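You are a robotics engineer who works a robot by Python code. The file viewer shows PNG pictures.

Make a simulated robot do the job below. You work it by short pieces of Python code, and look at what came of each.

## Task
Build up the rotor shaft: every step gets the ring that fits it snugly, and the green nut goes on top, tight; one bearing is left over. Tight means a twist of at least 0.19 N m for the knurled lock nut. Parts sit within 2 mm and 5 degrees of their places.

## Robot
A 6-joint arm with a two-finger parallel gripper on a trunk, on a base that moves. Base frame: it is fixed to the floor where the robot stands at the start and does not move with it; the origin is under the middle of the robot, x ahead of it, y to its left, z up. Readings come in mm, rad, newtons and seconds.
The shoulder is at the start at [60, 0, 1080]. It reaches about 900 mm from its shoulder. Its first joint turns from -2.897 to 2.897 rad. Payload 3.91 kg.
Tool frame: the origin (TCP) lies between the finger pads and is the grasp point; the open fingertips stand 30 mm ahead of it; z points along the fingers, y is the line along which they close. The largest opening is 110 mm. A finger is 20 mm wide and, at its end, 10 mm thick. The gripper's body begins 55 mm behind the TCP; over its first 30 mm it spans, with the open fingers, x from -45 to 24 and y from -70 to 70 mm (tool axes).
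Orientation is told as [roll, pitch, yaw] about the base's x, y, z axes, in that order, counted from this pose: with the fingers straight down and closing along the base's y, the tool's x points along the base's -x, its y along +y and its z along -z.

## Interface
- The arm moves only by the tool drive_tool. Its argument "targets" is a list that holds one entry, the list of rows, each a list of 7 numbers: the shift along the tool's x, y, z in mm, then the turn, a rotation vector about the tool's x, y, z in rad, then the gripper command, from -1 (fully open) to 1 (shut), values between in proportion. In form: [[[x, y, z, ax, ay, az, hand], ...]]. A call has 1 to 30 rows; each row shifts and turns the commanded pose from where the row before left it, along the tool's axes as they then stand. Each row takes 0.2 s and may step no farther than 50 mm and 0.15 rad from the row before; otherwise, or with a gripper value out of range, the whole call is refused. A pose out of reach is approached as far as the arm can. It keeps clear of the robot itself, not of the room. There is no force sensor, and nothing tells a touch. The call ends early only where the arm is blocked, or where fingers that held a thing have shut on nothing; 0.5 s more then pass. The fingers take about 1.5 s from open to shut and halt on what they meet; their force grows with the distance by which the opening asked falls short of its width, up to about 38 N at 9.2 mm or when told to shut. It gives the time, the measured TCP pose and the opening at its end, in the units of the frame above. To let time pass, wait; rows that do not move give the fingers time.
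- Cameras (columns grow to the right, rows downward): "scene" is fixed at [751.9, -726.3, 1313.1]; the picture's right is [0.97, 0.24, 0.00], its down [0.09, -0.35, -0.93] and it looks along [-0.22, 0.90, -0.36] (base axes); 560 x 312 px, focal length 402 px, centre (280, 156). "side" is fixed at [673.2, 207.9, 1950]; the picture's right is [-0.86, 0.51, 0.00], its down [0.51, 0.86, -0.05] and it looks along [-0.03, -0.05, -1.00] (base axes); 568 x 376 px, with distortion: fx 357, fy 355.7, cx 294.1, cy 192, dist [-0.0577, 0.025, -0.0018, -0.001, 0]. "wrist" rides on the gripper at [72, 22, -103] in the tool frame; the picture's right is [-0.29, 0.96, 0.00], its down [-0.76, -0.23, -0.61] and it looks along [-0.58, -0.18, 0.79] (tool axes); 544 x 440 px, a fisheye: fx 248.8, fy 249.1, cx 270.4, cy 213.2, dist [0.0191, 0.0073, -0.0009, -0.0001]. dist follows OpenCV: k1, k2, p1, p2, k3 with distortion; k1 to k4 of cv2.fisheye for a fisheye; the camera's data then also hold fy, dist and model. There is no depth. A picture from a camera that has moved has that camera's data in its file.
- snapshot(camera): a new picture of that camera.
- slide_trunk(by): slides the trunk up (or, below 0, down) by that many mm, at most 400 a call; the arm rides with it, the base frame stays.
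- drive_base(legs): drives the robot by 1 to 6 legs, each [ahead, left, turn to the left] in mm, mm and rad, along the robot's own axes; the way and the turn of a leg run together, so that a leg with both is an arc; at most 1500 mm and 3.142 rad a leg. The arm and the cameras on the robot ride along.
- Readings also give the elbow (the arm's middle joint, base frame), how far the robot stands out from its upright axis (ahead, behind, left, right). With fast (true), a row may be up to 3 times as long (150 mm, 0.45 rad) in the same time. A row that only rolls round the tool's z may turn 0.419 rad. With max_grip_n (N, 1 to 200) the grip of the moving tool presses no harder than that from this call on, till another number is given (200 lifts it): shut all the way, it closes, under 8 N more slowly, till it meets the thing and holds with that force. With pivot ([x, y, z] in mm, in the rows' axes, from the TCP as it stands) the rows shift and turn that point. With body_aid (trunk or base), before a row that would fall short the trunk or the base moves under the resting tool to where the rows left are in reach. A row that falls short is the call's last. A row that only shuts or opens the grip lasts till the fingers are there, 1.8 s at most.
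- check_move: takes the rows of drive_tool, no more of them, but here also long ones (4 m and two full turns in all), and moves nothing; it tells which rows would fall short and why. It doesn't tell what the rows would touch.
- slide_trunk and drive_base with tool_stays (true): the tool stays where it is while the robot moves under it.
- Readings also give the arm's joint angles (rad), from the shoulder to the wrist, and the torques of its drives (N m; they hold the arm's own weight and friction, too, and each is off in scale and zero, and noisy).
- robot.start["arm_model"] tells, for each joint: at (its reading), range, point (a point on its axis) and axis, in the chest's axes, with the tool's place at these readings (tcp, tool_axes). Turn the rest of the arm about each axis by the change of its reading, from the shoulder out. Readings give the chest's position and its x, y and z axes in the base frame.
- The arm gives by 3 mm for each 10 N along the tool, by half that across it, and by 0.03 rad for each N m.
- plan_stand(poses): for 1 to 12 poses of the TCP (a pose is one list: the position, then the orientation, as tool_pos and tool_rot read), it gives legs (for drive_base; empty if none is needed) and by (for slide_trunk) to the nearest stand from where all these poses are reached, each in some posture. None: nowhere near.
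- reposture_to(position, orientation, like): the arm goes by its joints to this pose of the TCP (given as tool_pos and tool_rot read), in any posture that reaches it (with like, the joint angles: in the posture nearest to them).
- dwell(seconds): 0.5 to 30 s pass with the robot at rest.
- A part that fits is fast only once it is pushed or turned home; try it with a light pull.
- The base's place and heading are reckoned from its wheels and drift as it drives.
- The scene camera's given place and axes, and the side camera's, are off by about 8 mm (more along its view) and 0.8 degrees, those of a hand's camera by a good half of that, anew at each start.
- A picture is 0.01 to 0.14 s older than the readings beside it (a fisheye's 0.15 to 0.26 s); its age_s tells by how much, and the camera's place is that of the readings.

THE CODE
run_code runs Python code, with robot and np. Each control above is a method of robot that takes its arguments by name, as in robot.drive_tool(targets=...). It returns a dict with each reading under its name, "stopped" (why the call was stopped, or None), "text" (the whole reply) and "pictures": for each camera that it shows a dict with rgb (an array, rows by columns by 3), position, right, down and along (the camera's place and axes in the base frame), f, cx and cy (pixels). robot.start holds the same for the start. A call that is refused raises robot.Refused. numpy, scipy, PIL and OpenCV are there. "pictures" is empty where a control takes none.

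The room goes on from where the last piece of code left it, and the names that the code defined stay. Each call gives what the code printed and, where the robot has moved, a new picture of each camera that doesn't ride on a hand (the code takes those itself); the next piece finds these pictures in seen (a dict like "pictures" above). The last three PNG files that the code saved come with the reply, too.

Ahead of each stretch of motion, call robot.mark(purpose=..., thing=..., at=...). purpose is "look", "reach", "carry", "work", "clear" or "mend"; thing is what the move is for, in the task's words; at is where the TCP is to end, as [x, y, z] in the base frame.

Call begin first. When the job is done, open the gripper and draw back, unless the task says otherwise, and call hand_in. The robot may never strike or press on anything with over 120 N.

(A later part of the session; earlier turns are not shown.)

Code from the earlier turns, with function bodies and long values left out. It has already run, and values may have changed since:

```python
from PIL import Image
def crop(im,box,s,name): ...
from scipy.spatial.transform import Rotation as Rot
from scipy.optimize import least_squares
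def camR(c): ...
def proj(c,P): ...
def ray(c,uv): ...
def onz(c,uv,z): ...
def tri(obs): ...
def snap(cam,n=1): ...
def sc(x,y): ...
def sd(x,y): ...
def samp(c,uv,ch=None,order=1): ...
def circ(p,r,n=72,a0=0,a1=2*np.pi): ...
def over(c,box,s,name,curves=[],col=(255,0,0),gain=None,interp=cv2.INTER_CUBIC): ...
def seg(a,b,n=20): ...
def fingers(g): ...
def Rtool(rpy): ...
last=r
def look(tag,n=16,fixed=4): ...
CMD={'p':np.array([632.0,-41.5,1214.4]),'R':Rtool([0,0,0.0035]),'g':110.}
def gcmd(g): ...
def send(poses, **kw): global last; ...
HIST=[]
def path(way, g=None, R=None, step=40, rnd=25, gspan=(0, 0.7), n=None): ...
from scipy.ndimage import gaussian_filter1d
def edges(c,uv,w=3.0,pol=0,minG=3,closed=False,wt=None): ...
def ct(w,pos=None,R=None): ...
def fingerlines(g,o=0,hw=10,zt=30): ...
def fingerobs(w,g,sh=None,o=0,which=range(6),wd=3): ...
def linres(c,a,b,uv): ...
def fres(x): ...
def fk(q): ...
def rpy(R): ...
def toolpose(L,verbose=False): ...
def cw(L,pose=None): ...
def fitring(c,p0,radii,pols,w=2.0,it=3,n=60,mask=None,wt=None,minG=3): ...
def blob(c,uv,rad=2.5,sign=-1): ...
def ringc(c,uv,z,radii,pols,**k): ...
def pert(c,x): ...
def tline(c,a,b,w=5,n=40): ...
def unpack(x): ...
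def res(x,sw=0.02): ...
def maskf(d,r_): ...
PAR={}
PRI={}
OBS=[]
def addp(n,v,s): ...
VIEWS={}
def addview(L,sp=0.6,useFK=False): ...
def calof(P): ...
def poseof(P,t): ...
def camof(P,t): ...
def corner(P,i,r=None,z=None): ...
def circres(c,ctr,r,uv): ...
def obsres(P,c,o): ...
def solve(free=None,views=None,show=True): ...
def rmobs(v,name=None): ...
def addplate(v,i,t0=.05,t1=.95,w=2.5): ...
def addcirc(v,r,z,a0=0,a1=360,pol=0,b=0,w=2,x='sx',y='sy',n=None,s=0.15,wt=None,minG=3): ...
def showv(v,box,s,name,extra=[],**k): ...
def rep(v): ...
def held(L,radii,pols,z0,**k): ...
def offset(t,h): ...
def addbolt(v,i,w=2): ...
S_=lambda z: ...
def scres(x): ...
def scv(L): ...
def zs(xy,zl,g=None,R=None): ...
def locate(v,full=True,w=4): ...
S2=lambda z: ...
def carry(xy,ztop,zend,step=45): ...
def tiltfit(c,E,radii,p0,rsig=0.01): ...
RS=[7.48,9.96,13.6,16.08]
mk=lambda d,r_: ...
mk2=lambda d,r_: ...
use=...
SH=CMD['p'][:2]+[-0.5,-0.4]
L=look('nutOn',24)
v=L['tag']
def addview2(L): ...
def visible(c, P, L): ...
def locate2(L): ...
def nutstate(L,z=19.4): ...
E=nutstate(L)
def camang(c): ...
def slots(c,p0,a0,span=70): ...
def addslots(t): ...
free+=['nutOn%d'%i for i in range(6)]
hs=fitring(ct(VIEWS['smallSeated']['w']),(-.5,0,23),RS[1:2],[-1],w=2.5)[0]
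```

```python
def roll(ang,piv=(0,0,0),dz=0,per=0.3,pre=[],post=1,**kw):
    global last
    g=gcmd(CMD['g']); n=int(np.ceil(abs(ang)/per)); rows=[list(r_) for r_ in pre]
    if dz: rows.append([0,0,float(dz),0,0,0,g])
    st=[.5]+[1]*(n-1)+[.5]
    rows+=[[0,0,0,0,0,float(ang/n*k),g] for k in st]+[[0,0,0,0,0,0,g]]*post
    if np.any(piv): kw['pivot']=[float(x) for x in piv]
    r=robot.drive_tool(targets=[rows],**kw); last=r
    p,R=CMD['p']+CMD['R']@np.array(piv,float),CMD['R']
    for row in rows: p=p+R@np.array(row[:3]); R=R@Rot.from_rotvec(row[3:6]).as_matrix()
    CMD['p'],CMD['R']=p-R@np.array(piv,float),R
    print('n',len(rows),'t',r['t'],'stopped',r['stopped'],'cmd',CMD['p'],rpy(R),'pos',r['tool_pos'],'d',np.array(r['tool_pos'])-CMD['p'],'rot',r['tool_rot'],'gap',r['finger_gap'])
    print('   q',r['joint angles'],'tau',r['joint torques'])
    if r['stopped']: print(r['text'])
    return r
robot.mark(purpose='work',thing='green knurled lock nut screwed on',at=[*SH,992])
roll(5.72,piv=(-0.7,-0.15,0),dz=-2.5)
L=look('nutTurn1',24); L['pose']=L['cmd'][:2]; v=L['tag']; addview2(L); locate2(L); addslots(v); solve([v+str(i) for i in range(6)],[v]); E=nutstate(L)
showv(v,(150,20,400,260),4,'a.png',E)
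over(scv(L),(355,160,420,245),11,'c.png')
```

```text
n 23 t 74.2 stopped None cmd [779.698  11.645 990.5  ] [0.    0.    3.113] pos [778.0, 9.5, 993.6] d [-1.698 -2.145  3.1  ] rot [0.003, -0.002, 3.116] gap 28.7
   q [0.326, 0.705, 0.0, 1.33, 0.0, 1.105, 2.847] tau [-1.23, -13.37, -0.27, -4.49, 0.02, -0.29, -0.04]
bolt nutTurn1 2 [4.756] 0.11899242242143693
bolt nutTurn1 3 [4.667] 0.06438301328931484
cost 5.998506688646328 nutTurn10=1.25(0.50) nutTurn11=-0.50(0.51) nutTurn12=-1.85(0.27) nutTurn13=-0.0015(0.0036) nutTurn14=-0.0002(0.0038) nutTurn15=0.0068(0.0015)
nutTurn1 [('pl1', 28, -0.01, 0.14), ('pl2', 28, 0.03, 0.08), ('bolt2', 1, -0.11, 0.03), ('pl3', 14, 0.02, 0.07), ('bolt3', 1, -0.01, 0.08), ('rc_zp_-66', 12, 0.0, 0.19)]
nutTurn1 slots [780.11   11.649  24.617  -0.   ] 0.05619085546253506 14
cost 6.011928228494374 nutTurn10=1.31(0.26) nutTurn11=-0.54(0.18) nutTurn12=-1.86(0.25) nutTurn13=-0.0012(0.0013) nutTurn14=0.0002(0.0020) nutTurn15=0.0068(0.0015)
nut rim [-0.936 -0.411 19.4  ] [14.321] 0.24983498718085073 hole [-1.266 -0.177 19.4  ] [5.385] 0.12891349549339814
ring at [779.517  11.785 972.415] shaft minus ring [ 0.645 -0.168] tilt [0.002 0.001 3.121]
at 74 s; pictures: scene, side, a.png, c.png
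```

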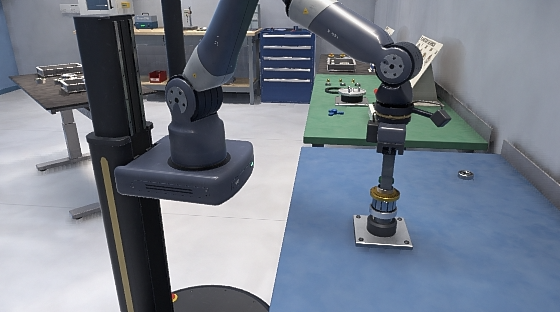

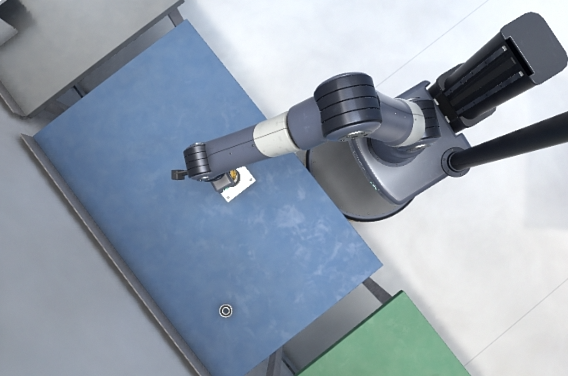

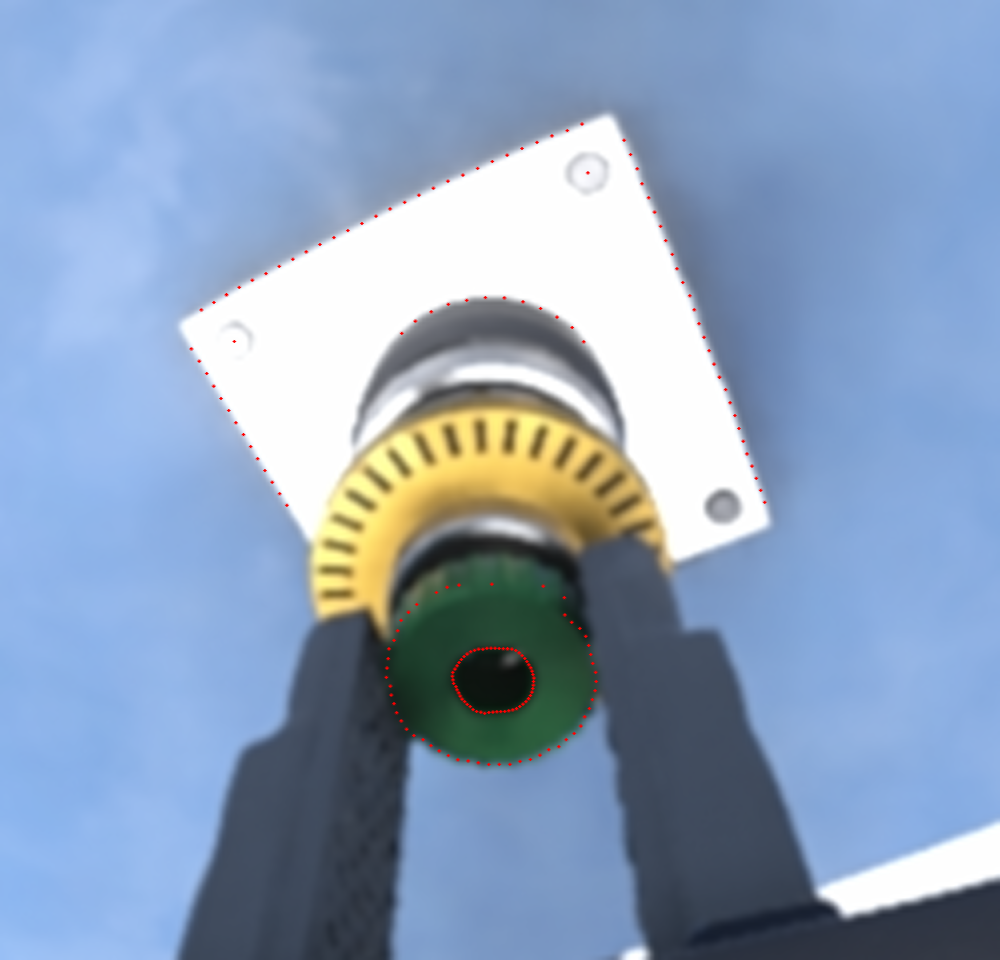

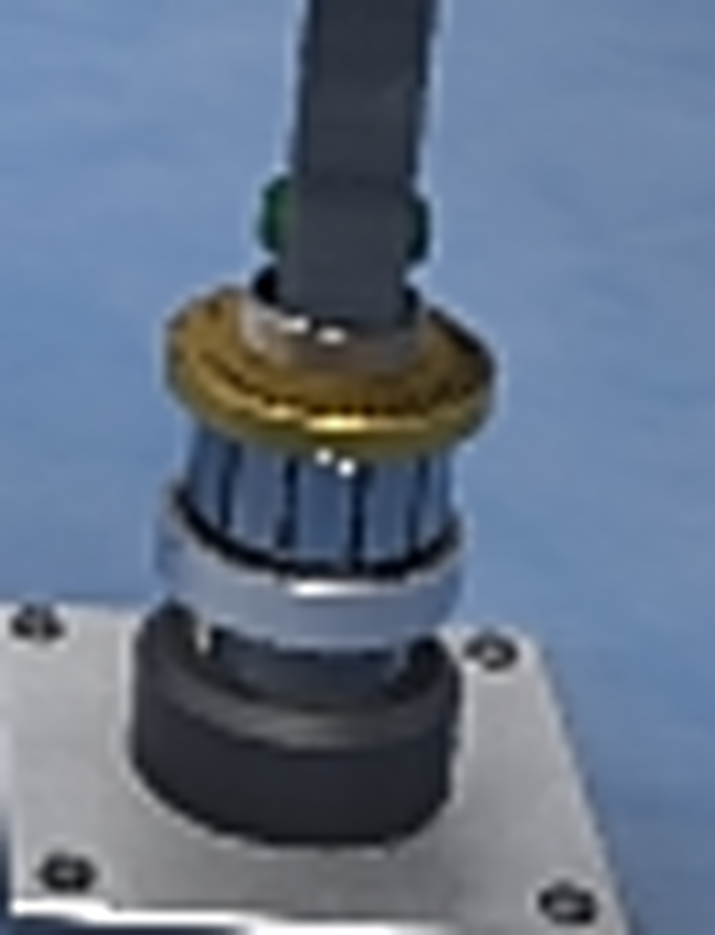

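```python
robot.mark(purpose='work',thing='green knurled lock nut checked with a light pull',at=[*CMD['p'][:2],993])
send(zs(CMD['p'][:2],[994,997,997]))
L=look('nutPull',16,0); L['pose']=L['cmd'][:2]; v=L['tag']; addview2(L); locate2(L); addslots(v); solve([v+str(i) for i in range(6)],[v]); E=nutstate(L)
```

```text
n 3 t 74.9 stopped None cmd [779.698  11.645 997.   ] pos [778.2, 9.5, 993.6] d [-1.498 -2.145 -3.4  ] rot [0.002, -0.005, 3.112] gap 28.8
   q [0.323, 0.705, 0.0, 1.328, -0.003, 1.112, 2.852] tau [-3.12, -20.46, -0.47, -10.07, 0.8, -0.51, -0.02] chest [244.0, 168.1, 1079.9]
bolt nutPull 2 [4.745] 0.05158630785619733
bolt nutPull 3 [4.716] 0.08496637977286037
cost 5.329327021470991 nutPull0=2.14(0.50) nutPull1=-1.46(0.51) nutPull2=-1.38(0.27) nutPull3=-0.0021(0.0036) nutPull4=-0.0001(0.0038) nutPull5=0.0003(0.0016)
nutPull [('pl1', 28, -0.04, 0.16), ('pl2', 28, -0.05, 0.07), ('bolt2', 1, -0.13, 0.11), ('pl3', 14, 0.03, 0.07), ('bolt3', 1, -0.0, 0.09), ('rc_zp_-66', 12, 0.1, 0.1)]
nutPull slots [780.211  11.865  24.734  -0.001] 0.059514759115044384 14
cost 5.560423981662967 nutPull0=2.03(0.26) nutPull1=-1.78(0.18) nutPull2=-1.45(0.25) nutPull3=0.0001(0.0013) nutPull4=-0.0008(0.0020) nutPull5=0.0002(0.0016)
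nut rim [-0.877 -0.412 19.4  ] [14.376] 0.2924413480225443 hole [-1.356 -0.152 19.4  ] [5.398] 0.11402245534331046
ring at [779.724  11.655 972.911] shaft minus ring [ 0.437 -0.037] tilt [ 0.002 -0.004  3.113]
at 75 s; pictures: scene, side
```

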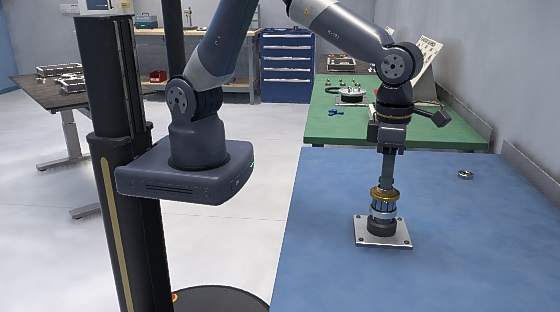

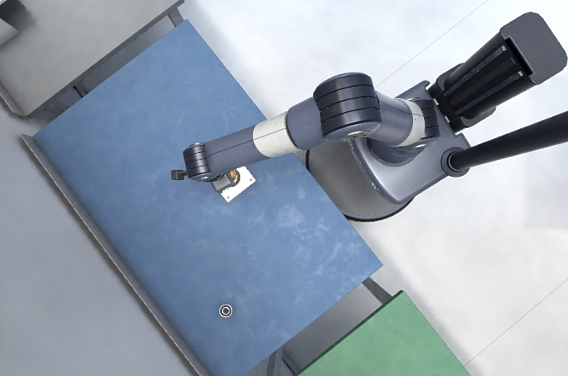

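```python
AX=np.array([779.3,11.9])
def stroke(z,grip=13,back=5.72,fwd=5.72,dz=1.2):
    R0=CMD['R']; p=np.array([*AX,z]); rz=lambda a:R0@Rot.from_rotvec([0,0,a]).as_matrix()
    robot.mark(purpose='work',thing='green knurled lock nut screwed on (new grip for the next turn)',at=list(p))
    n=int(np.ceil(back/0.41)); A=-np.cumsum([.5]+[1]*(n-1)+[.5])*back/n
    ps=[(p,R0,CMD['g']),(p,R0,42.)]+[(p,rz(a),42.) for a in A]+[(p,rz(-back),0.)]
    send(ps,max_grip_n=grip)
    assert 26<last['finger_gap']<31 and not last['stopped']
    robot.mark(purpose='work',thing='green knurled lock nut screwed on',at=[*AX,z-dz])
    roll(fwd,dz=dz,per=0.33)
def check(tag):
    global L,v
    L=look(tag,16); L['pose']=L['cmd'][:2]; v=L['tag']; addview2(L); locate2(L); addslots(v); solve([v+str(i) for i in range(6)],[v],show=False); E=nutstate(L)
    showv(v,(190,100,360,240),5,'a.png',E)
stroke(993.0); check('nutTurn2')
```

```text
n 18 t 80.1 stopped None cmd [779.3  11.9 993. ] pos [776.7, 11.2, 994.0] d [-2.6 -0.7  1. ] rot [0.005, -0.002, 2.545] gap 29.4
   q [0.325, 0.703, 0.0, 1.333, -0.003, 1.107, -2.866] tau [-1.73, -15.89, 0.17, -6.95, -0.16, -0.09, -0.18] chest [243.7, 168.6, 1080.1]
n 21 t 84.5 stopped None cmd [779.3  11.9 991.8] [0.    0.    3.113] pos [776.8, 9.2, 992.0] d [-2.5 -2.7  0.2] rot [0.003, -0.004, 3.106] gap 29.0
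   q [0.325, 0.707, 0.0, 1.332, -0.003, 1.105, 2.857] tau [-3.22, -15.98, -0.2, -6.98, 0.54, -0.19, -0.07]
bolt nutTurn2 2 [4.734] 0.12269109382936261
bolt nutTurn2 3 [4.511] 0.06295095811154638
cost 7.075435721959274 nutTurn20=1.33(0.49) nutTurn21=-0.76(0.51) nutTurn22=-1.80(0.26) nutTurn23=-0.0007(0.0036) nutTurn24=-0.0007(0.0038) nutTurn25=0.0632(0.0016)
nutTurn2 [('pl1', 28, -0.02, 0.1), ('pl2', 28, 0.03, 0.07), ('bolt2', 1, -0.1, 0.04), ('pl3', 14, 0.05, 0.06), ('bolt3', 1, -0.09, 0.29), ('rc_zp_-63', 12, 0.01, 0.14)]
nutTurn2 slots [780.172  11.602  24.586  -0.   ] 0.04160179432152421 13
nut rim [ 0.096 -0.277 19.4  ] [14.595] 0.2068250499709059 hole [-0.61  -0.256 19.4  ] [5.309] 0.15439050910282015
ring at [779.199  11.85  970.703] shaft minus ring [ 0.963 -0.233] tilt [ 0.003 -0.003 -3.114]
at 84 s; pictures: scene, side, a.png
```

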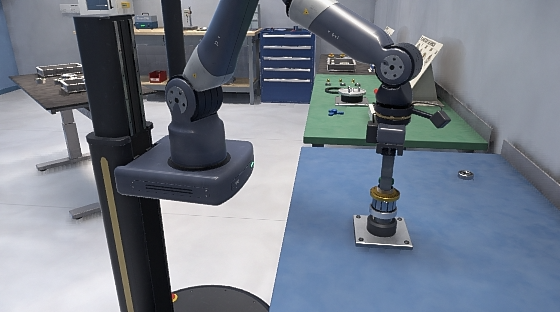

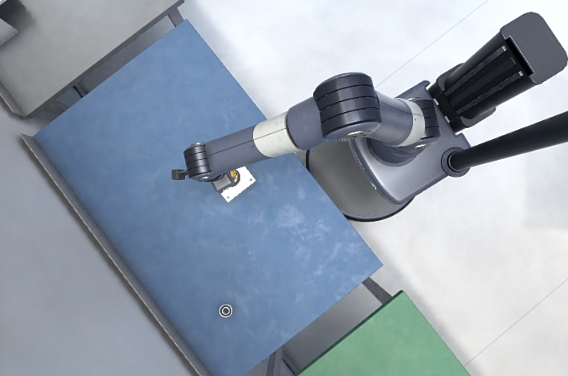

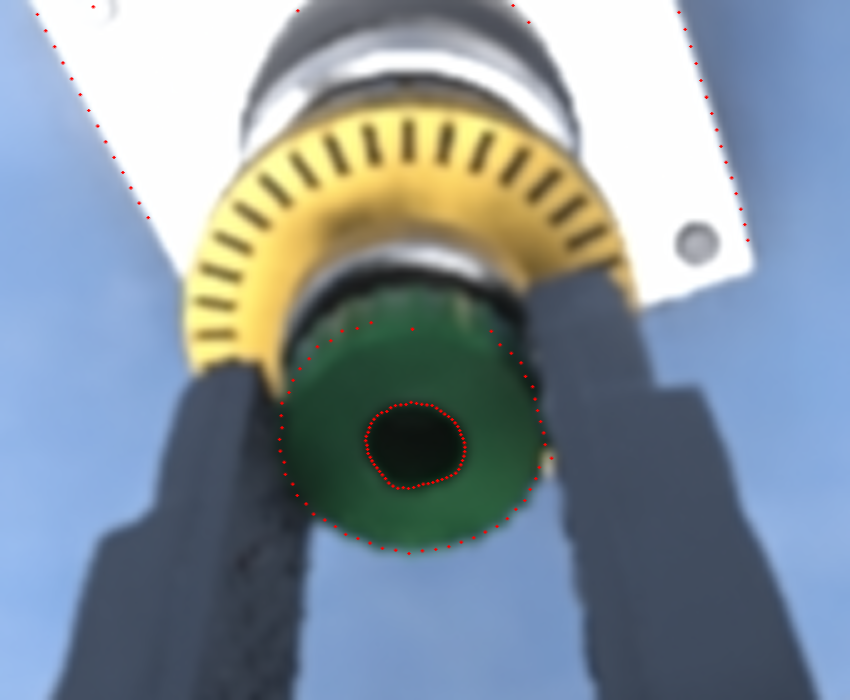

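```python
AX=np.array([779.3,11.6])
stroke(991.5); check('nutTurn3')
```

```text
n 18 t 89.7 stopped None cmd [779.3  11.6 991.5] pos [776.4, 10.8, 991.4] d [-2.9 -0.8 -0.1] rot [0.0, -0.001, 2.549] gap 28.9
   q [0.326, 0.705, 0.0, 1.339, 0.002, 1.1, -2.875] tau [-1.82, -15.95, -0.36, -6.83, -0.13, 0.0, -0.03] chest [243.8, 168.6, 1080.2]
n 21 t 94.1 stopped None cmd [779.3  11.6 990.3] [0.    0.    3.113] pos [776.2, 10.7, 989.7] d [-3.1 -0.9 -0.6] rot [-0.005, -0.003, 3.11] gap 29.1
   q [0.328, 0.71, 0.0, 1.337, 0.002, 1.1, 2.848] tau [-1.79, -17.78, -0.33, -8.22, 0.44, -0.6, -0.02]
bolt nutTurn3 2 [4.694] 0.089209388470052
bolt nutTurn3 3 [4.738] 0.06826175803280465
cost 7.695957643731213 nutTurn30=2.06(0.48) nutTurn31=-0.83(0.50) nutTurn32=-1.12(0.26) nutTurn33=-0.0005(0.0036) nutTurn34=-0.0007(0.0037) nutTurn35=0.0562(0.0015)
nutTurn3 [('pl1', 28, -0.01, 0.13), ('pl2', 28, 0.06, 0.1), ('bolt2', 1, 0.05, 0.09), ('pl3', 14, 0.0, 0.06), ('bolt3', 1, -0.11, 0.2), ('rc_zp_-64', 12, -0.04, 0.18)]
nutTurn3 slots [780.368  11.526  24.59    0.   ] 0.05208189120911102 14
nut rim [ 0.396 -0.583 19.4  ] [14.608] 0.25436113108934766 hole [-0.13  -0.459 19.4  ] [5.38] 0.10429069844674155
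ring at [778.891  12.001 968.487] shaft minus ring [ 1.271 -0.384] tilt [-0.002 -0.003 -3.117]
at 94 s; pictures: scene, side, a.png
```

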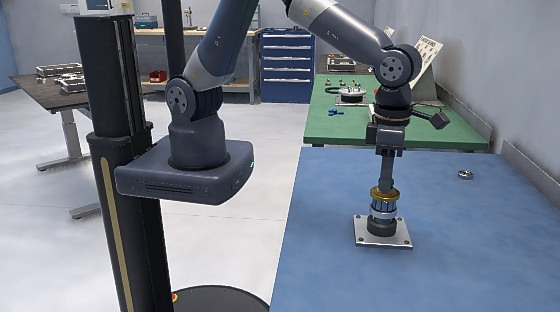

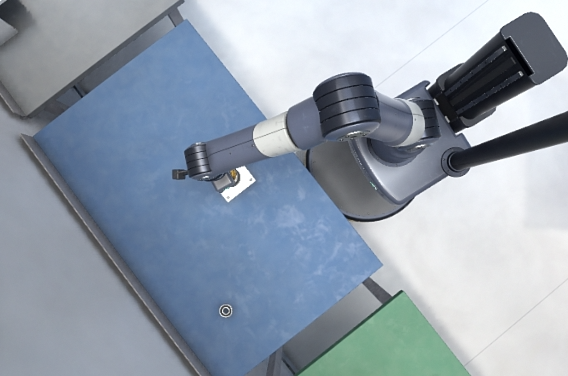

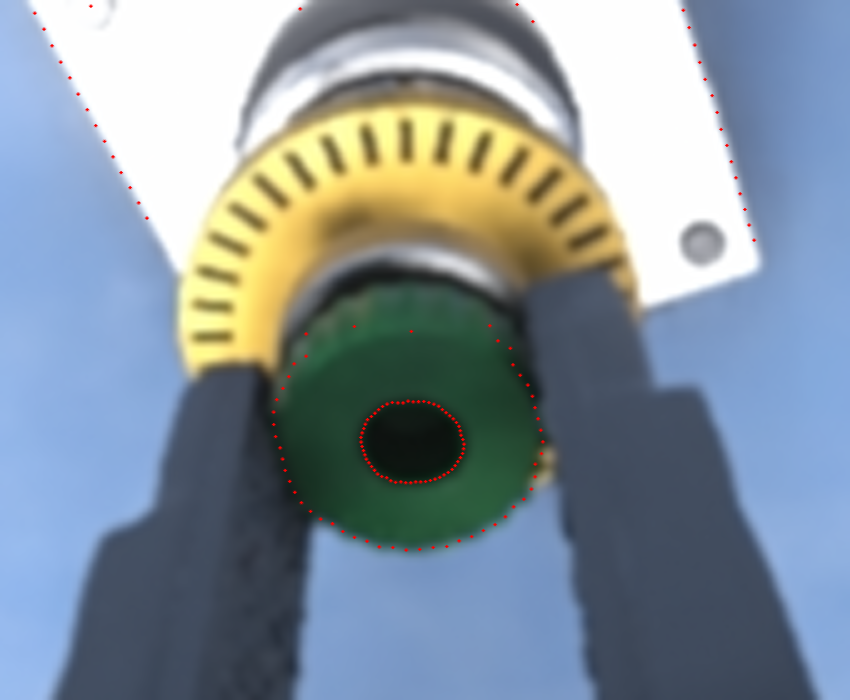

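```python
stroke(990.3,fwd=1.92,dz=0.8)
for k in range(2):
    if abs(last['joint torques'][6]+0.09)>0.17 or last['stopped']: break
    roll(1.9,per=0.33)
check('nutTurn4')
over(scv(L),(355,160,420,245),11,'c.png')
```

```text
n 18 t 99.4 stopped None cmd [779.3  11.6 990.3] pos [777.3, 9.8, 991.4] d [-2.  -1.8  1.1] rot [0.0, -0.003, 2.55] gap 29.1
   q [0.328, 0.71, 0.0, 1.33, 0.002, 1.103, -2.875] tau [-1.08, -16.01, -0.01, -6.65, -0.15, 0.1, -0.11] chest [243.8, 168.6, 1080.1]
n 9 t 101.4 stopped None cmd [779.3  11.6 989.5] [0.   0.   0.63] pos [778.2, 9.7, 990.4] d [-1.1 -1.9  0.9] rot [0.002, 0.0, 0.626] gap 29.1
   q [0.328, 0.709, 0.0, 1.333, 0.002, 1.098, -0.951] tau [-1.1, -14.87, 0.02, -5.66, -0.02, -0.03, -0.05]
n 8 t 103.1 stopped None cmd [779.3  11.6 989.5] [ 0.    0.   -1.27] pos [778.3, 10.2, 990.0] d [-1.  -1.4  0.5] rot [0.003, -0.003, -1.272] gap 29.1
   q [0.326, 0.709, 0.0, 1.337, 0.0, 1.093, 0.949] tau [0.78, -15.84, -0.29, -5.84, -0.66, 0.26, -0.03]
n 8 t 104.8 stopped None cmd [779.3  11.6 989.5] [0.    0.    3.113] pos [776.5, 11.5, 990.5] d [-2.8 -0.1  1. ] rot [0.002, -0.001, 3.109] gap 29.1
   q [0.325, 0.71, 0.0, 1.335, -0.002, 1.094, 2.854] tau [-2.47, -15.83, -0.24, -5.95, 0.41, 0.28, -0.08]
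bolt nutTurn4 2 [4.73] 0.04789447348381248
bolt nutTurn4 3 [4.666] 0.06856423941210021
cost 4.896338270207316 nutTurn40=1.21(0.48) nutTurn41=-0.41(0.50) nutTurn42=-1.32(0.25) nutTurn43=-0.0017(0.0036) nutTurn44=-0.0000(0.0037) nutTurn45=0.0561(0.0015)
nutTurn4 [('pl1', 28, -0.02, 0.1), ('pl2', 28, 0.0, 0.05), ('bolt2', 1, -0.04, 0.07), ('pl3', 14, 0.04, 0.06), ('bolt3', 1, -0.03, 0.16), ('rc_zp_-63', 12, 0.02, 0.11)]
nutTurn4 slots [779.957  11.771  24.642  -0.   ] 0.07766121420842782 13
nut rim [-0.548 -0.075 19.4  ] [14.604] 0.24747350833037807 hole [-1.148 -0.205 19.4  ] [5.341] 0.13815086758844242
ring at [779.677  11.836 968.582] shaft minus ring [ 0.484 -0.218] tilt [ 0.003 -0.001 -3.118]
at 105 s; pictures: scene, side, a.png, c.png
```

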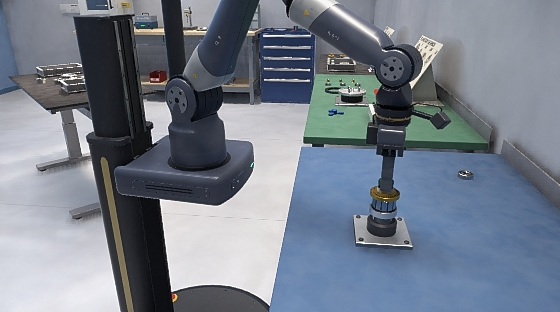

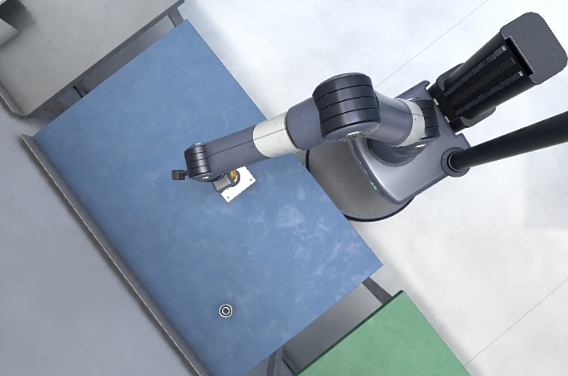

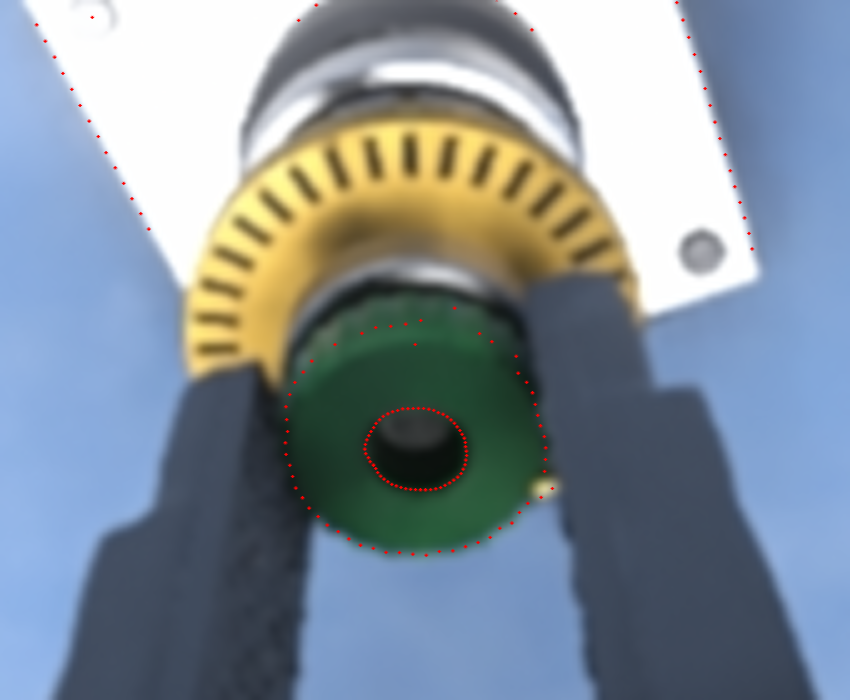

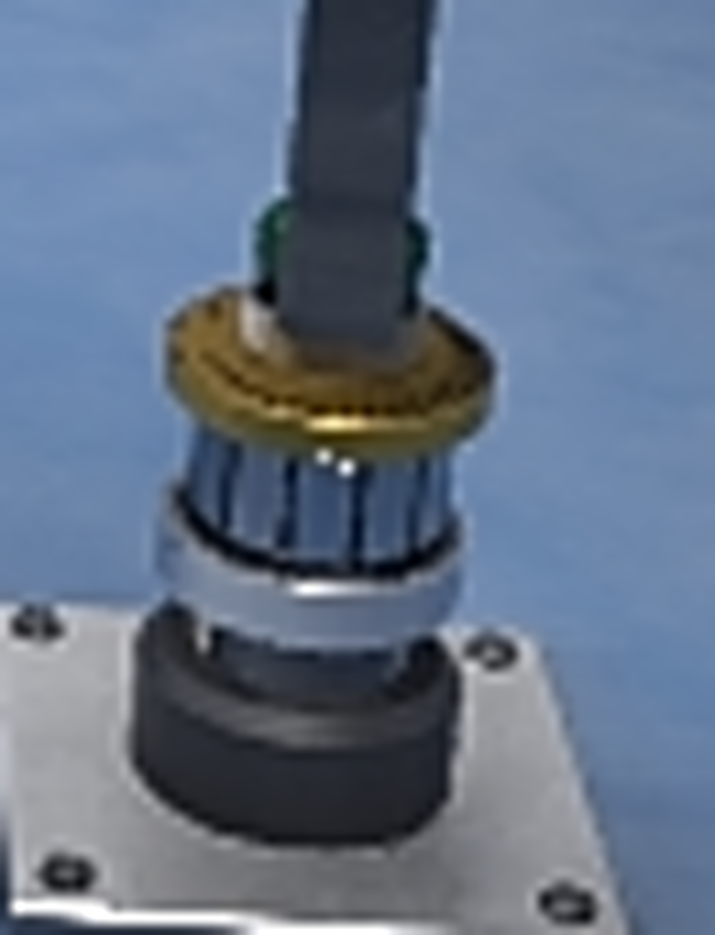

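```python
def regrip(z,grip=13,back=5.72):
    R0=CMD['R']; p=np.array([*AX,z]); rz=lambda a:R0@Rot.from_rotvec([0,0,a]).as_matrix()
    robot.mark(purpose='work',thing='green knurled lock nut screwed on (new grip for the next turn)',at=list(p))
    n=int(np.ceil(back/0.41)); A=-np.cumsum([.5]+[1]*(n-1)+[.5])*back/n
    send([(p,R0,CMD['g']),(p,R0,42.)]+[(p,rz(a),42.) for a in A]+[(p,rz(-back),0.)],max_grip_n=grip)
def nutz(L):
    cT=ct(L['w']); h1,rad1,E1,sd1=fitring(cT,(-.7,0,19.4),[5.3],[1],w=3,wt=[-.5,1,-.5],minG=1.5); c=camof(PAR,L['tag'])
    d=ray(c,proj(cT,h1))[0]; t=(np.array([PAR['sx'],PAR['sy']])-c['position'][:2])@d[:2]/(d[:2]@d[:2]); return c['position']+t*d
def quick(tag):
    global L,v
    L=look(tag,24); L['pose']=L['cmd'][:2]; v=tag; addview2(L); PRI[v+'5']=(0,.1)
    import io,contextlib
    with contextlib.redirect_stdout(io.StringIO()): locate2(L); addslots(v); solve([v+str(i) for i in range(6)],[v],show=False)
    print(tag,'nut top',nutz(L))
def strip(tags,name='a.png'):
    Image.fromarray(np.hstack([over(VIEWS[t]['w'],(238,148,308,218),7,None,gain=.6) for t in tags])).save(name)
for t in ('nutOn','nutTurn1','nutTurn2','nutTurn3','nutTurn4'): print(t,nutz(VIEWS[t]))
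regrip(989.6,grip=16); quick('n5a')
robot.mark(purpose='work',thing='green knurled lock nut tightened',at=[*AX,989])
roll(1.92,dz=0.4,per=0.33); quick('n5b')
strip(['n5a','n5b'])
over(scv(VIEWS['n5a']),(360,165,410,215),14,'c.png')
```

```text
nutOn [780.268  11.708 975.688]
nutTurn1 [780.155  11.595 973.468]
nutTurn2 [780.161  11.615 972.272]
nutTurn3 [780.174  11.666 970.594]
nutTurn4 [780.185  11.71  969.407]
n 18 t 109.7 stopped None cmd [779.3  11.6 989.6] pos [776.7, 9.9, 990.1] d [-2.6 -1.7  0.5] rot [0.002, -0.001, 2.548] gap 29.1
   q [0.325, 0.709, 0.0, 1.337, -0.002, 1.096, -2.871] tau [-1.07, -14.72, -0.17, -5.82, -0.03, -0.13, -0.05] chest [243.3, 168.1, 1080.0]
n5a nut top [780.504  11.91  970.01 ]
n 9 t 111.7 stopped None cmd [779.3  11.6 989.2] [0.   0.   0.63] pos [777.8, 9.8, 990.1] d [-1.5 -1.8  0.9] rot [-0.002, -0.001, 0.633] gap 29.1
   q [0.326, 0.71, 0.0, 1.335, 0.003, 1.094, -0.956] tau [0.37, -15.22, -0.05, -5.03, -0.46, -0.03, 0.07]
n5b nut top [780.342  11.206 969.61 ]
at 112 s; pictures: scene, side, a.png, c.png
```

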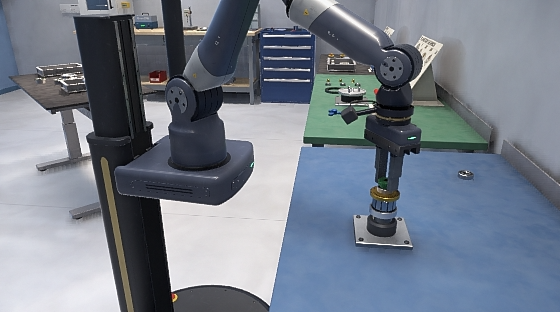

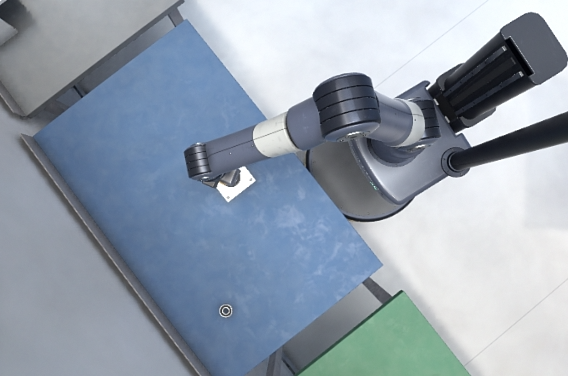

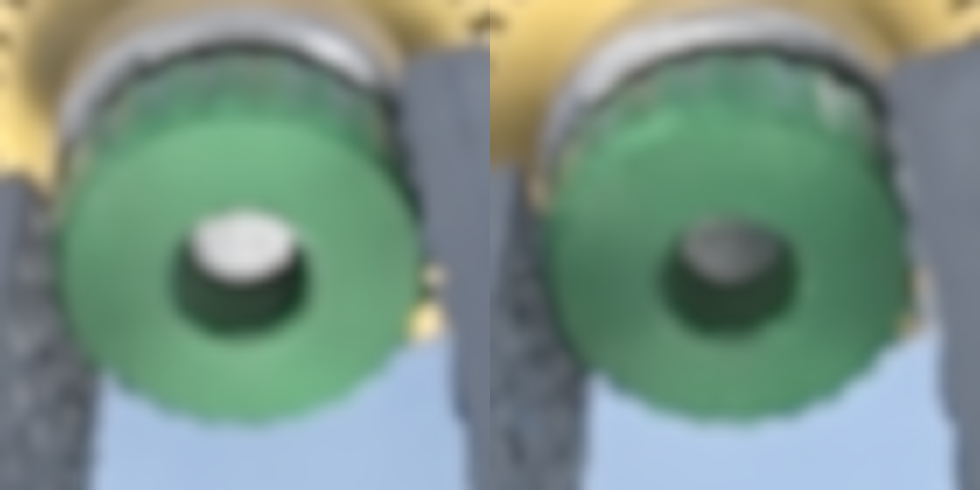

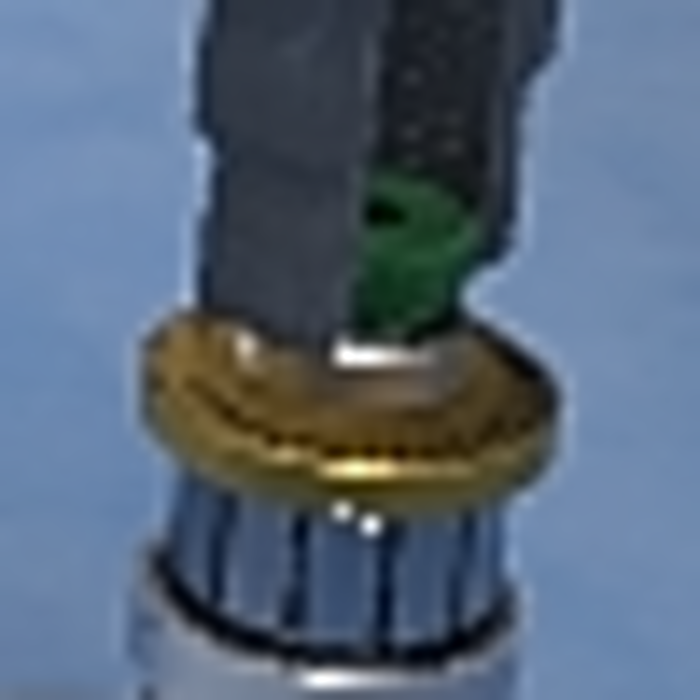

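```python
def knurl(L,N=None):
    cT=ct(L['w']); h=fitring(cT,(-.7,0,19.4),[5.3],[1],w=3,wt=[-.5,1,-.5],minG=1.5)[0]
    e=edges(cT,proj(cT,circ(h,14.4,90,np.radians(152),np.radians(248))),3,1,wt=[0,0,1]); q=onz(cT,e,19.4)-h
    a=np.mod(np.arctan2(q[:,1],q[:,0]),2*np.pi)-np.radians(200); r_=np.hypot(q[:,0],q[:,1]); r_=r_-np.polyval(np.polyfit(a,r_,3),a)
    amp={n:(r_*np.exp(1j*n*a)).mean()*2 for n in range(12,45)}; nb=max(amp,key=lambda n:abs(amp[n])); n=N or nb
    return nb,round(abs(amp[n]),3),round(np.degrees(np.angle(amp[n]))/n,1)
for t in ('nutAbove','nutOn','nutTurn1','nutPull','nutTurn2','nutTurn3','nutTurn4','n5a','n5b'): print(t,knurl(VIEWS[t]),knurl(VIEWS[t],24))
T7=np.array([h_[3]['joint torques'][6] for h_ in HIST]); print(T7,T7.mean(),T7.std())
over(scv(VIEWS['n5b']),(360,165,410,215),16,'c.png',gain=.7)
```

```text
nutAbove (24, np.float64(0.136), np.float64(1.6)) (24, np.float64(0.136), np.float64(1.6))
nutOn (23, np.float64(0.115), np.float64(1.4)) (23, np.float64(0.11), np.float64(1.2))
nutTurn1 (23, np.float64(0.119), np.float64(2.2)) (23, np.float64(0.108), np.float64(1.9))
nutPull (23, np.float64(0.125), np.float64(2.7)) (23, np.float64(0.113), np.float64(2.4))
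nutTurn2 (23, np.float64(0.091), np.float64(-2.8)) (23, np.float64(0.077), np.float64(-2.7))
nutTurn3 (24, np.float64(0.091), np.float64(-3.3)) (24, np.float64(0.091), np.float64(-3.3))
nutTurn4 (24, np.float64(0.117), np.float64(-5.4)) (24, np.float64(0.117), np.float64(-5.4))
n5a (23, np.float64(0.135), np.float64(6.8)) (23, np.float64(0.124), np.float64(6.8))
n5b (23, np.float64(0.132), np.float64(6.2)) (23, np.float64(0.126), np.float64(6.0))
[-0.04 -0.12 -0.12 -0.04 -0.12 -0.15 -0.02 -0.13 -0.18 -0.09 -0.05 -0.12 -0.17 -0.11 -0.06 -0.12 -0.12 -0.1  -0.08 -0.03 -0.07 -0.14 -0.08 -0.09
 -0.09 -0.05 -0.14  0.01 -0.08 -0.09 -0.15 -0.05 -0.11  0.   -0.02 -0.18 -0.03 -0.11 -0.05] -0.08948717948717946 0.048354922744051294
at 112 s; pictures: c.png
```

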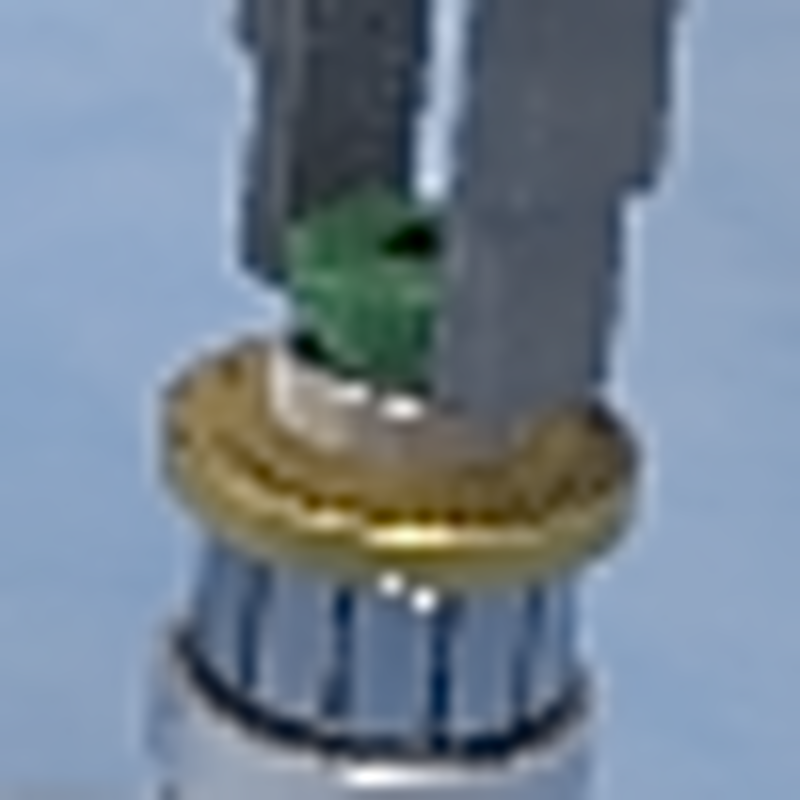

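```python
roll(0.65,per=0.2); quick('n5c'); print(knurl(L,24))
strip(['n5b','n5c'])
```

```text
n 6 t 113.2 stopped None cmd [779.3  11.6 989.2] [ 0.    0.   -0.02] pos [775.9, 10.6, 989.6] d [-3.4 -1.   0.4] rot [-0.001, 0.0, -0.015] gap 29.2
   q [0.326, 0.709, 0.0, 1.339, -0.002, 1.094, -0.305] tau [-1.75, -16.16, 0.01, -6.66, -0.01, -0.09, 0.12]
n5c nut top [780.125  11.493 969.792]
(23, np.float64(0.124), np.float64(-6.6))
at 113 s; pictures: scene, side, a.png
```

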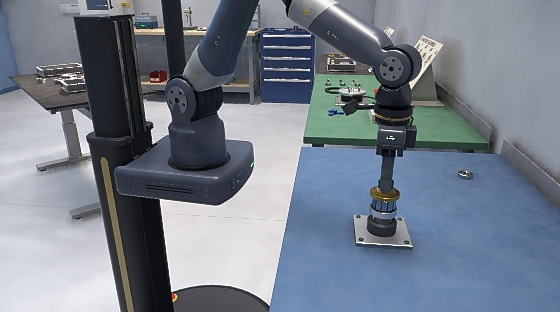

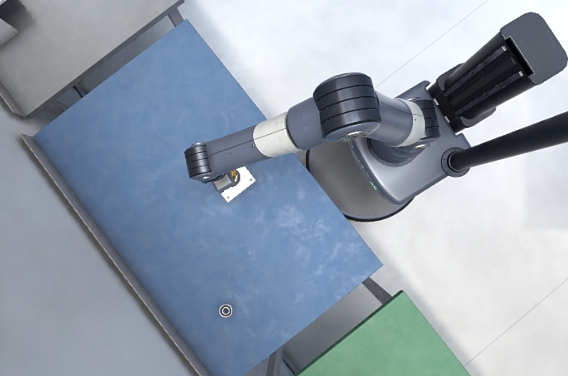

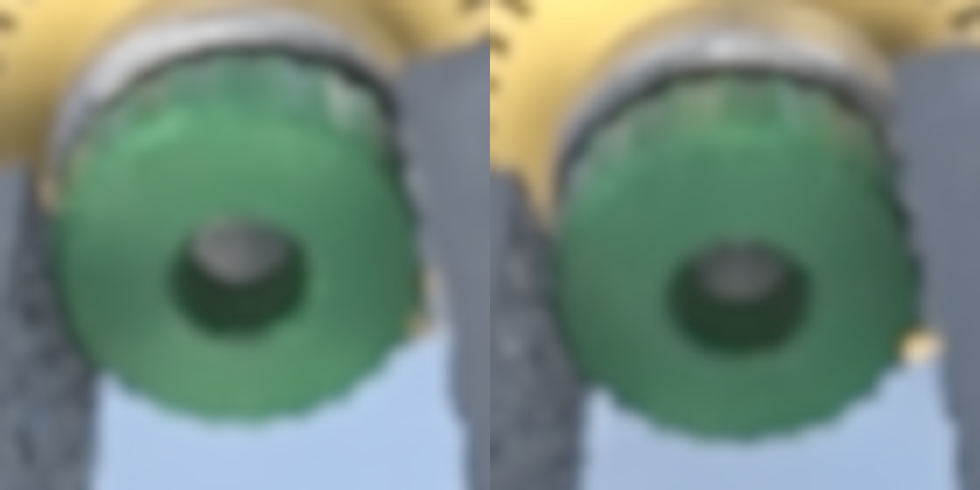

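```python
roll(0.5,per=0.17,pre=[[0,0,0,0,0,0,1]],max_grip_n=30); quick('n5d'); print(knurl(L,24))
strip(['n5c','n5d'])
```

```text
n 6 t 114.6 stopped None cmd [779.3  11.6 989.2] [ 0.    0.   -0.52] pos [775.7, 11.1, 989.8] d [-3.6 -0.5  0.6] rot [-0.003, 0.007, -0.513] gap 28.5
   q [0.326, 0.71, 0.0, 1.333, 0.0, 1.103, 0.19] tau [-0.82, -15.77, -0.23, -6.63, 0.03, -0.08, 0.17]
n5d nut top [780.048  11.494 969.705]
(24, np.float64(0.12), np.float64(-6.8))
at 115 s; pictures: scene, side, a.png
```

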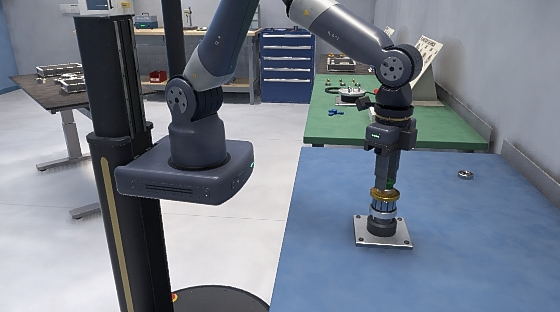

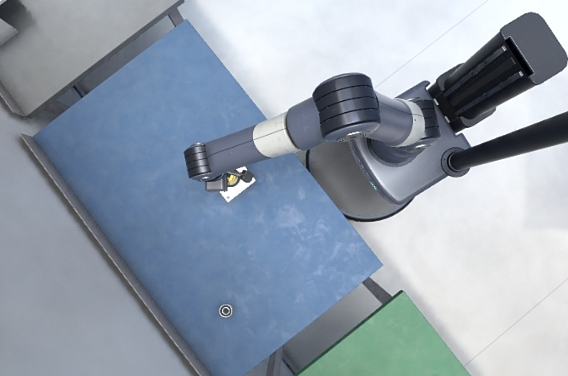

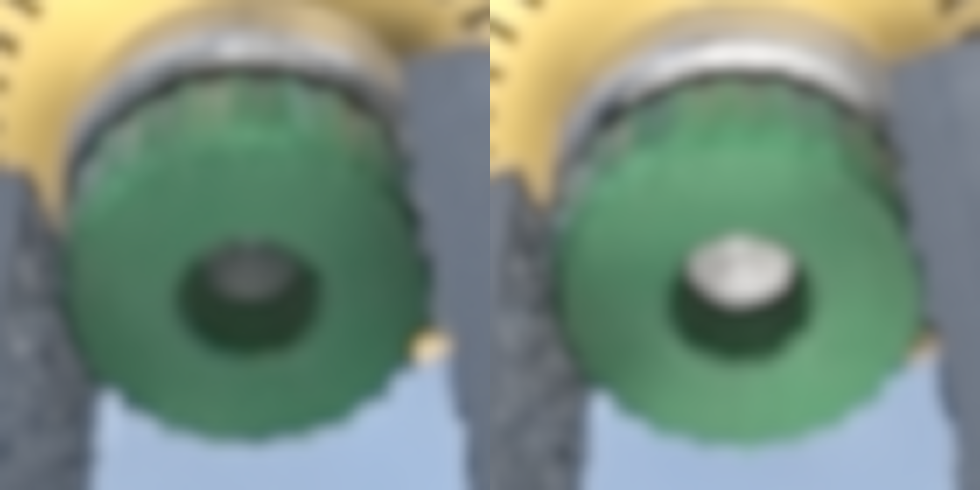

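```python
roll(0.65,per=0.17); quick('n5e'); print(knurl(L,24))
strip(['n5d','n5e'])
```

```text
n 6 t 116.0 stopped None cmd [779.3  11.6 989.2] [ 0.    0.   -1.17] pos [777.5, 9.0, 991.3] d [-1.8 -2.6  2.1] rot [-0.005, -0.001, -1.167] gap 28.7
   q [0.325, 0.712, 0.0, 1.33, -0.003, 1.1, 0.848] tau [-3.66, -14.95, -0.33, -6.63, 0.86, -0.27, 0.15]
n5e nut top [780.29   11.634 969.261]
(23, np.float64(0.114), np.float64(-0.9))
at 116 s; pictures: scene, side, a.png
```

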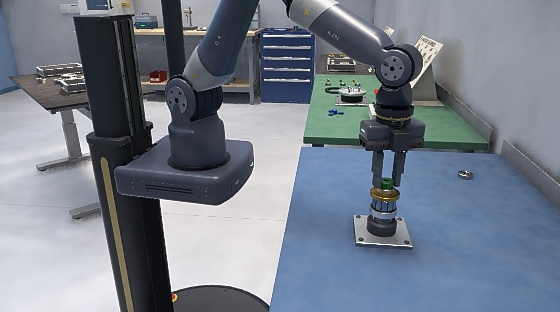

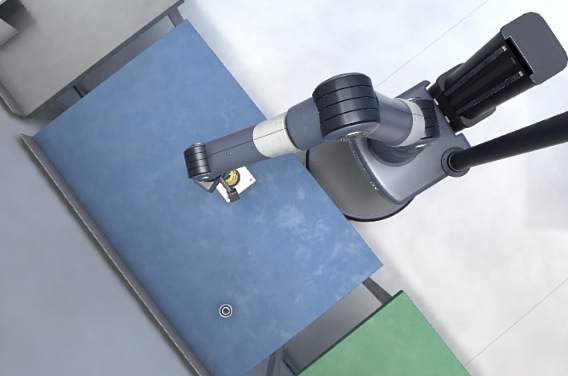

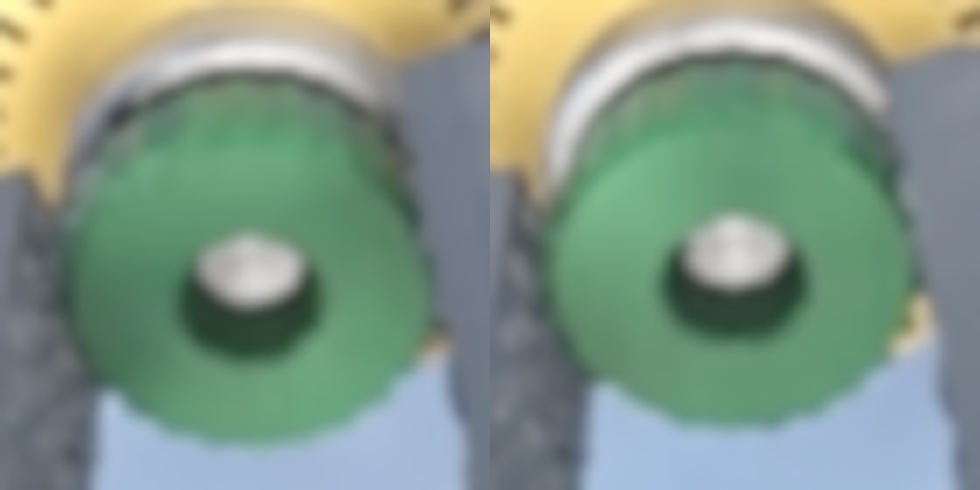

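```python
for t in ('nutAbove','nutOn','nutTurn1','nutPull','nutTurn2','nutTurn3','nutTurn4','n5a','n5b','n5c','n5d','n5e'):
    k=knurl(VIEWS[t],24)[2]; p,R=poseof(PAR,t); a=np.radians(200+k); u=R@[np.cos(a),np.sin(a),0]
    print(t,'in fingers',k,'yaw',round(np.degrees(rpy(R)[2]),1),'world phase',round(np.degrees(np.arctan2(u[1],u[0]))%15,1),'top',nutz(VIEWS[t])[2].round(2),'tau7',VIEWS[t]['r']['joint torques'][6],'yaw lag',round(VIEWS[t]['r']['tool_rot'][2]-rpy(VIEWS[t]['cmd'][1])[2],4))
S3=lambda z:(779.6,11.9,z)
a=over(scv(L),(368,170,404,210),17,None,gain=.7); b=over(scv(L),(368,170,404,210),17,None,[circ(S3(969.3),14.5,30),circ(S3(955.6),16,16,np.pi,2*np.pi),circ(S3(955.6),10,12,np.pi,2*np.pi)],gain=.7)
Image.fromarray(np.hstack([a,b])).save('c.png')
```

```text
nutAbove in fingers 1.6 yaw 145.0 world phase 3.4 top 983.9 tau7 -0.11 yaw lag 0.0
nutOn in fingers 1.2 yaw 146.0 world phase 4.8 top 975.69 tau7 0.0 yaw lag 0.0
nutTurn1 in fingers 1.9 yaw 178.8 world phase 6.9 top 973.47 tau7 -0.04 yaw lag 0.0028
nutPull in fingers 2.4 yaw 178.4 world phase 6.0 top 973.58 tau7 -0.02 yaw lag -0.0012
nutTurn2 in fingers -2.7 yaw -178.4 world phase 14.3 top 972.27 tau7 -0.07 yaw lag -0.0072
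nutTurn3 in fingers -3.3 yaw -178.6 world phase 14.7 top 970.59 tau7 -0.02 yaw lag -0.0032
nutTurn4 in fingers -5.4 yaw -178.7 world phase 1.7 top 969.41 tau7 -0.08 yaw lag -0.0042
n5a in fingers 6.8 yaw 146.1 world phase 14.3 top 970.01 tau7 -0.05 yaw lag -0.002
n5b in fingers 6.0 yaw 39.8 world phase 13.8 top 969.61 tau7 0.07 yaw lag 0.003
n5c in fingers -6.6 yaw -0.7 world phase 0.9 top 969.79 tau7 0.12 yaw lag 0.005
n5d in fingers -6.8 yaw -27.1 world phase 4.7 top 969.71 tau7 0.17 yaw lag 0.007
n5e in fingers -0.9 yaw -66.6 world phase 4.3 top 969.26 tau7 0.15 yaw lag 0.003
at 116 s; pictures: c.png
```

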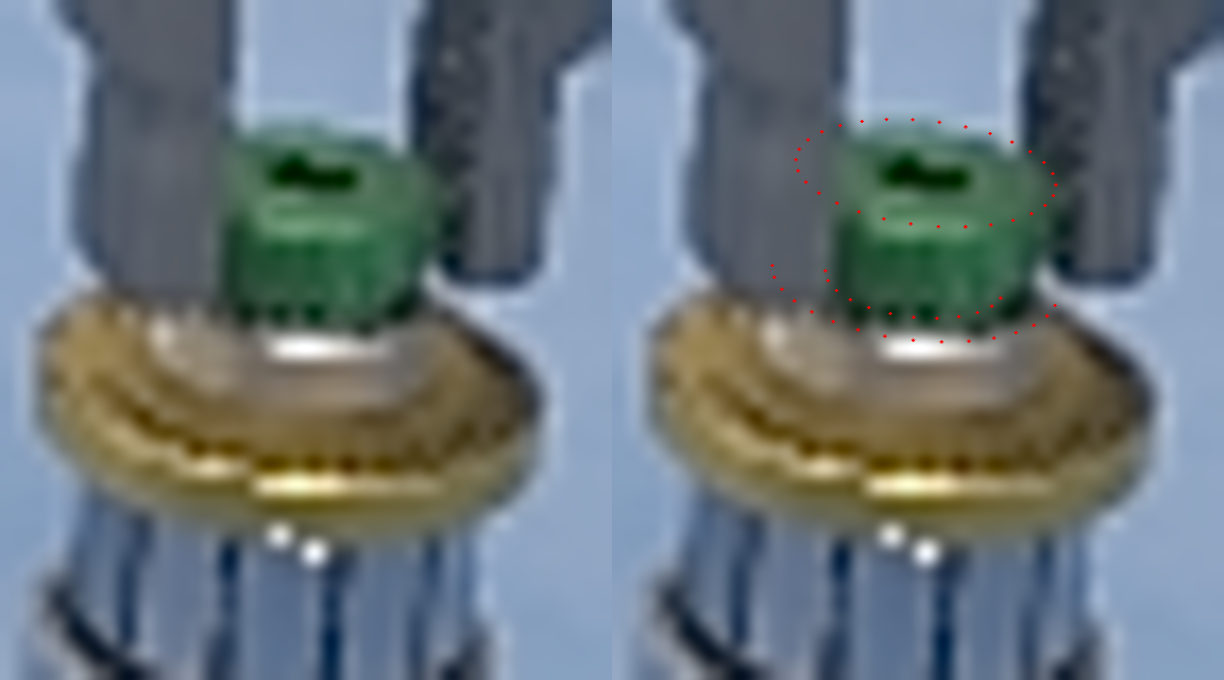

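```python
roll(0.65,per=0.17,pre=[[0,0,0,0,0,0,1]],post=0,max_grip_n=200); quick('n5f')
for t in ('n5e','n5f'):
    k=knurl(VIEWS[t],24)[2]; p,R=poseof(PAR,t); a=np.radians(200+k); u=R@[np.cos(a),np.sin(a),0]
    print(t,'in fingers',k,'yaw',round(np.degrees(rpy(R)[2]),1),'world phase',round(np.degrees(np.arctan2(u[1],u[0]))%15,1))
strip(['n5e','n5f'])
```

```text
n 6 t 117.6 stopped None cmd [779.3  11.6 989.2] [ 0.    0.   -1.82] pos [777.3, 9.2, 991.3] d [-2.  -2.4  2.1] rot [-0.001, 0.001, -1.811] gap 28.5
   q [0.326, 0.71, 0.0, 1.333, 0.0, 1.098, 1.485] tau [-0.66, -15.34, -0.26, -5.75, 0.34, -0.16, 0.39]
n5f nut top [780.283  11.551 968.907]
n5e in fingers -0.9 yaw -66.6 world phase 4.3
n5f in fingers 7.4 yaw -102.6 world phase 5.0
at 118 s; pictures: scene, side, a.png
```

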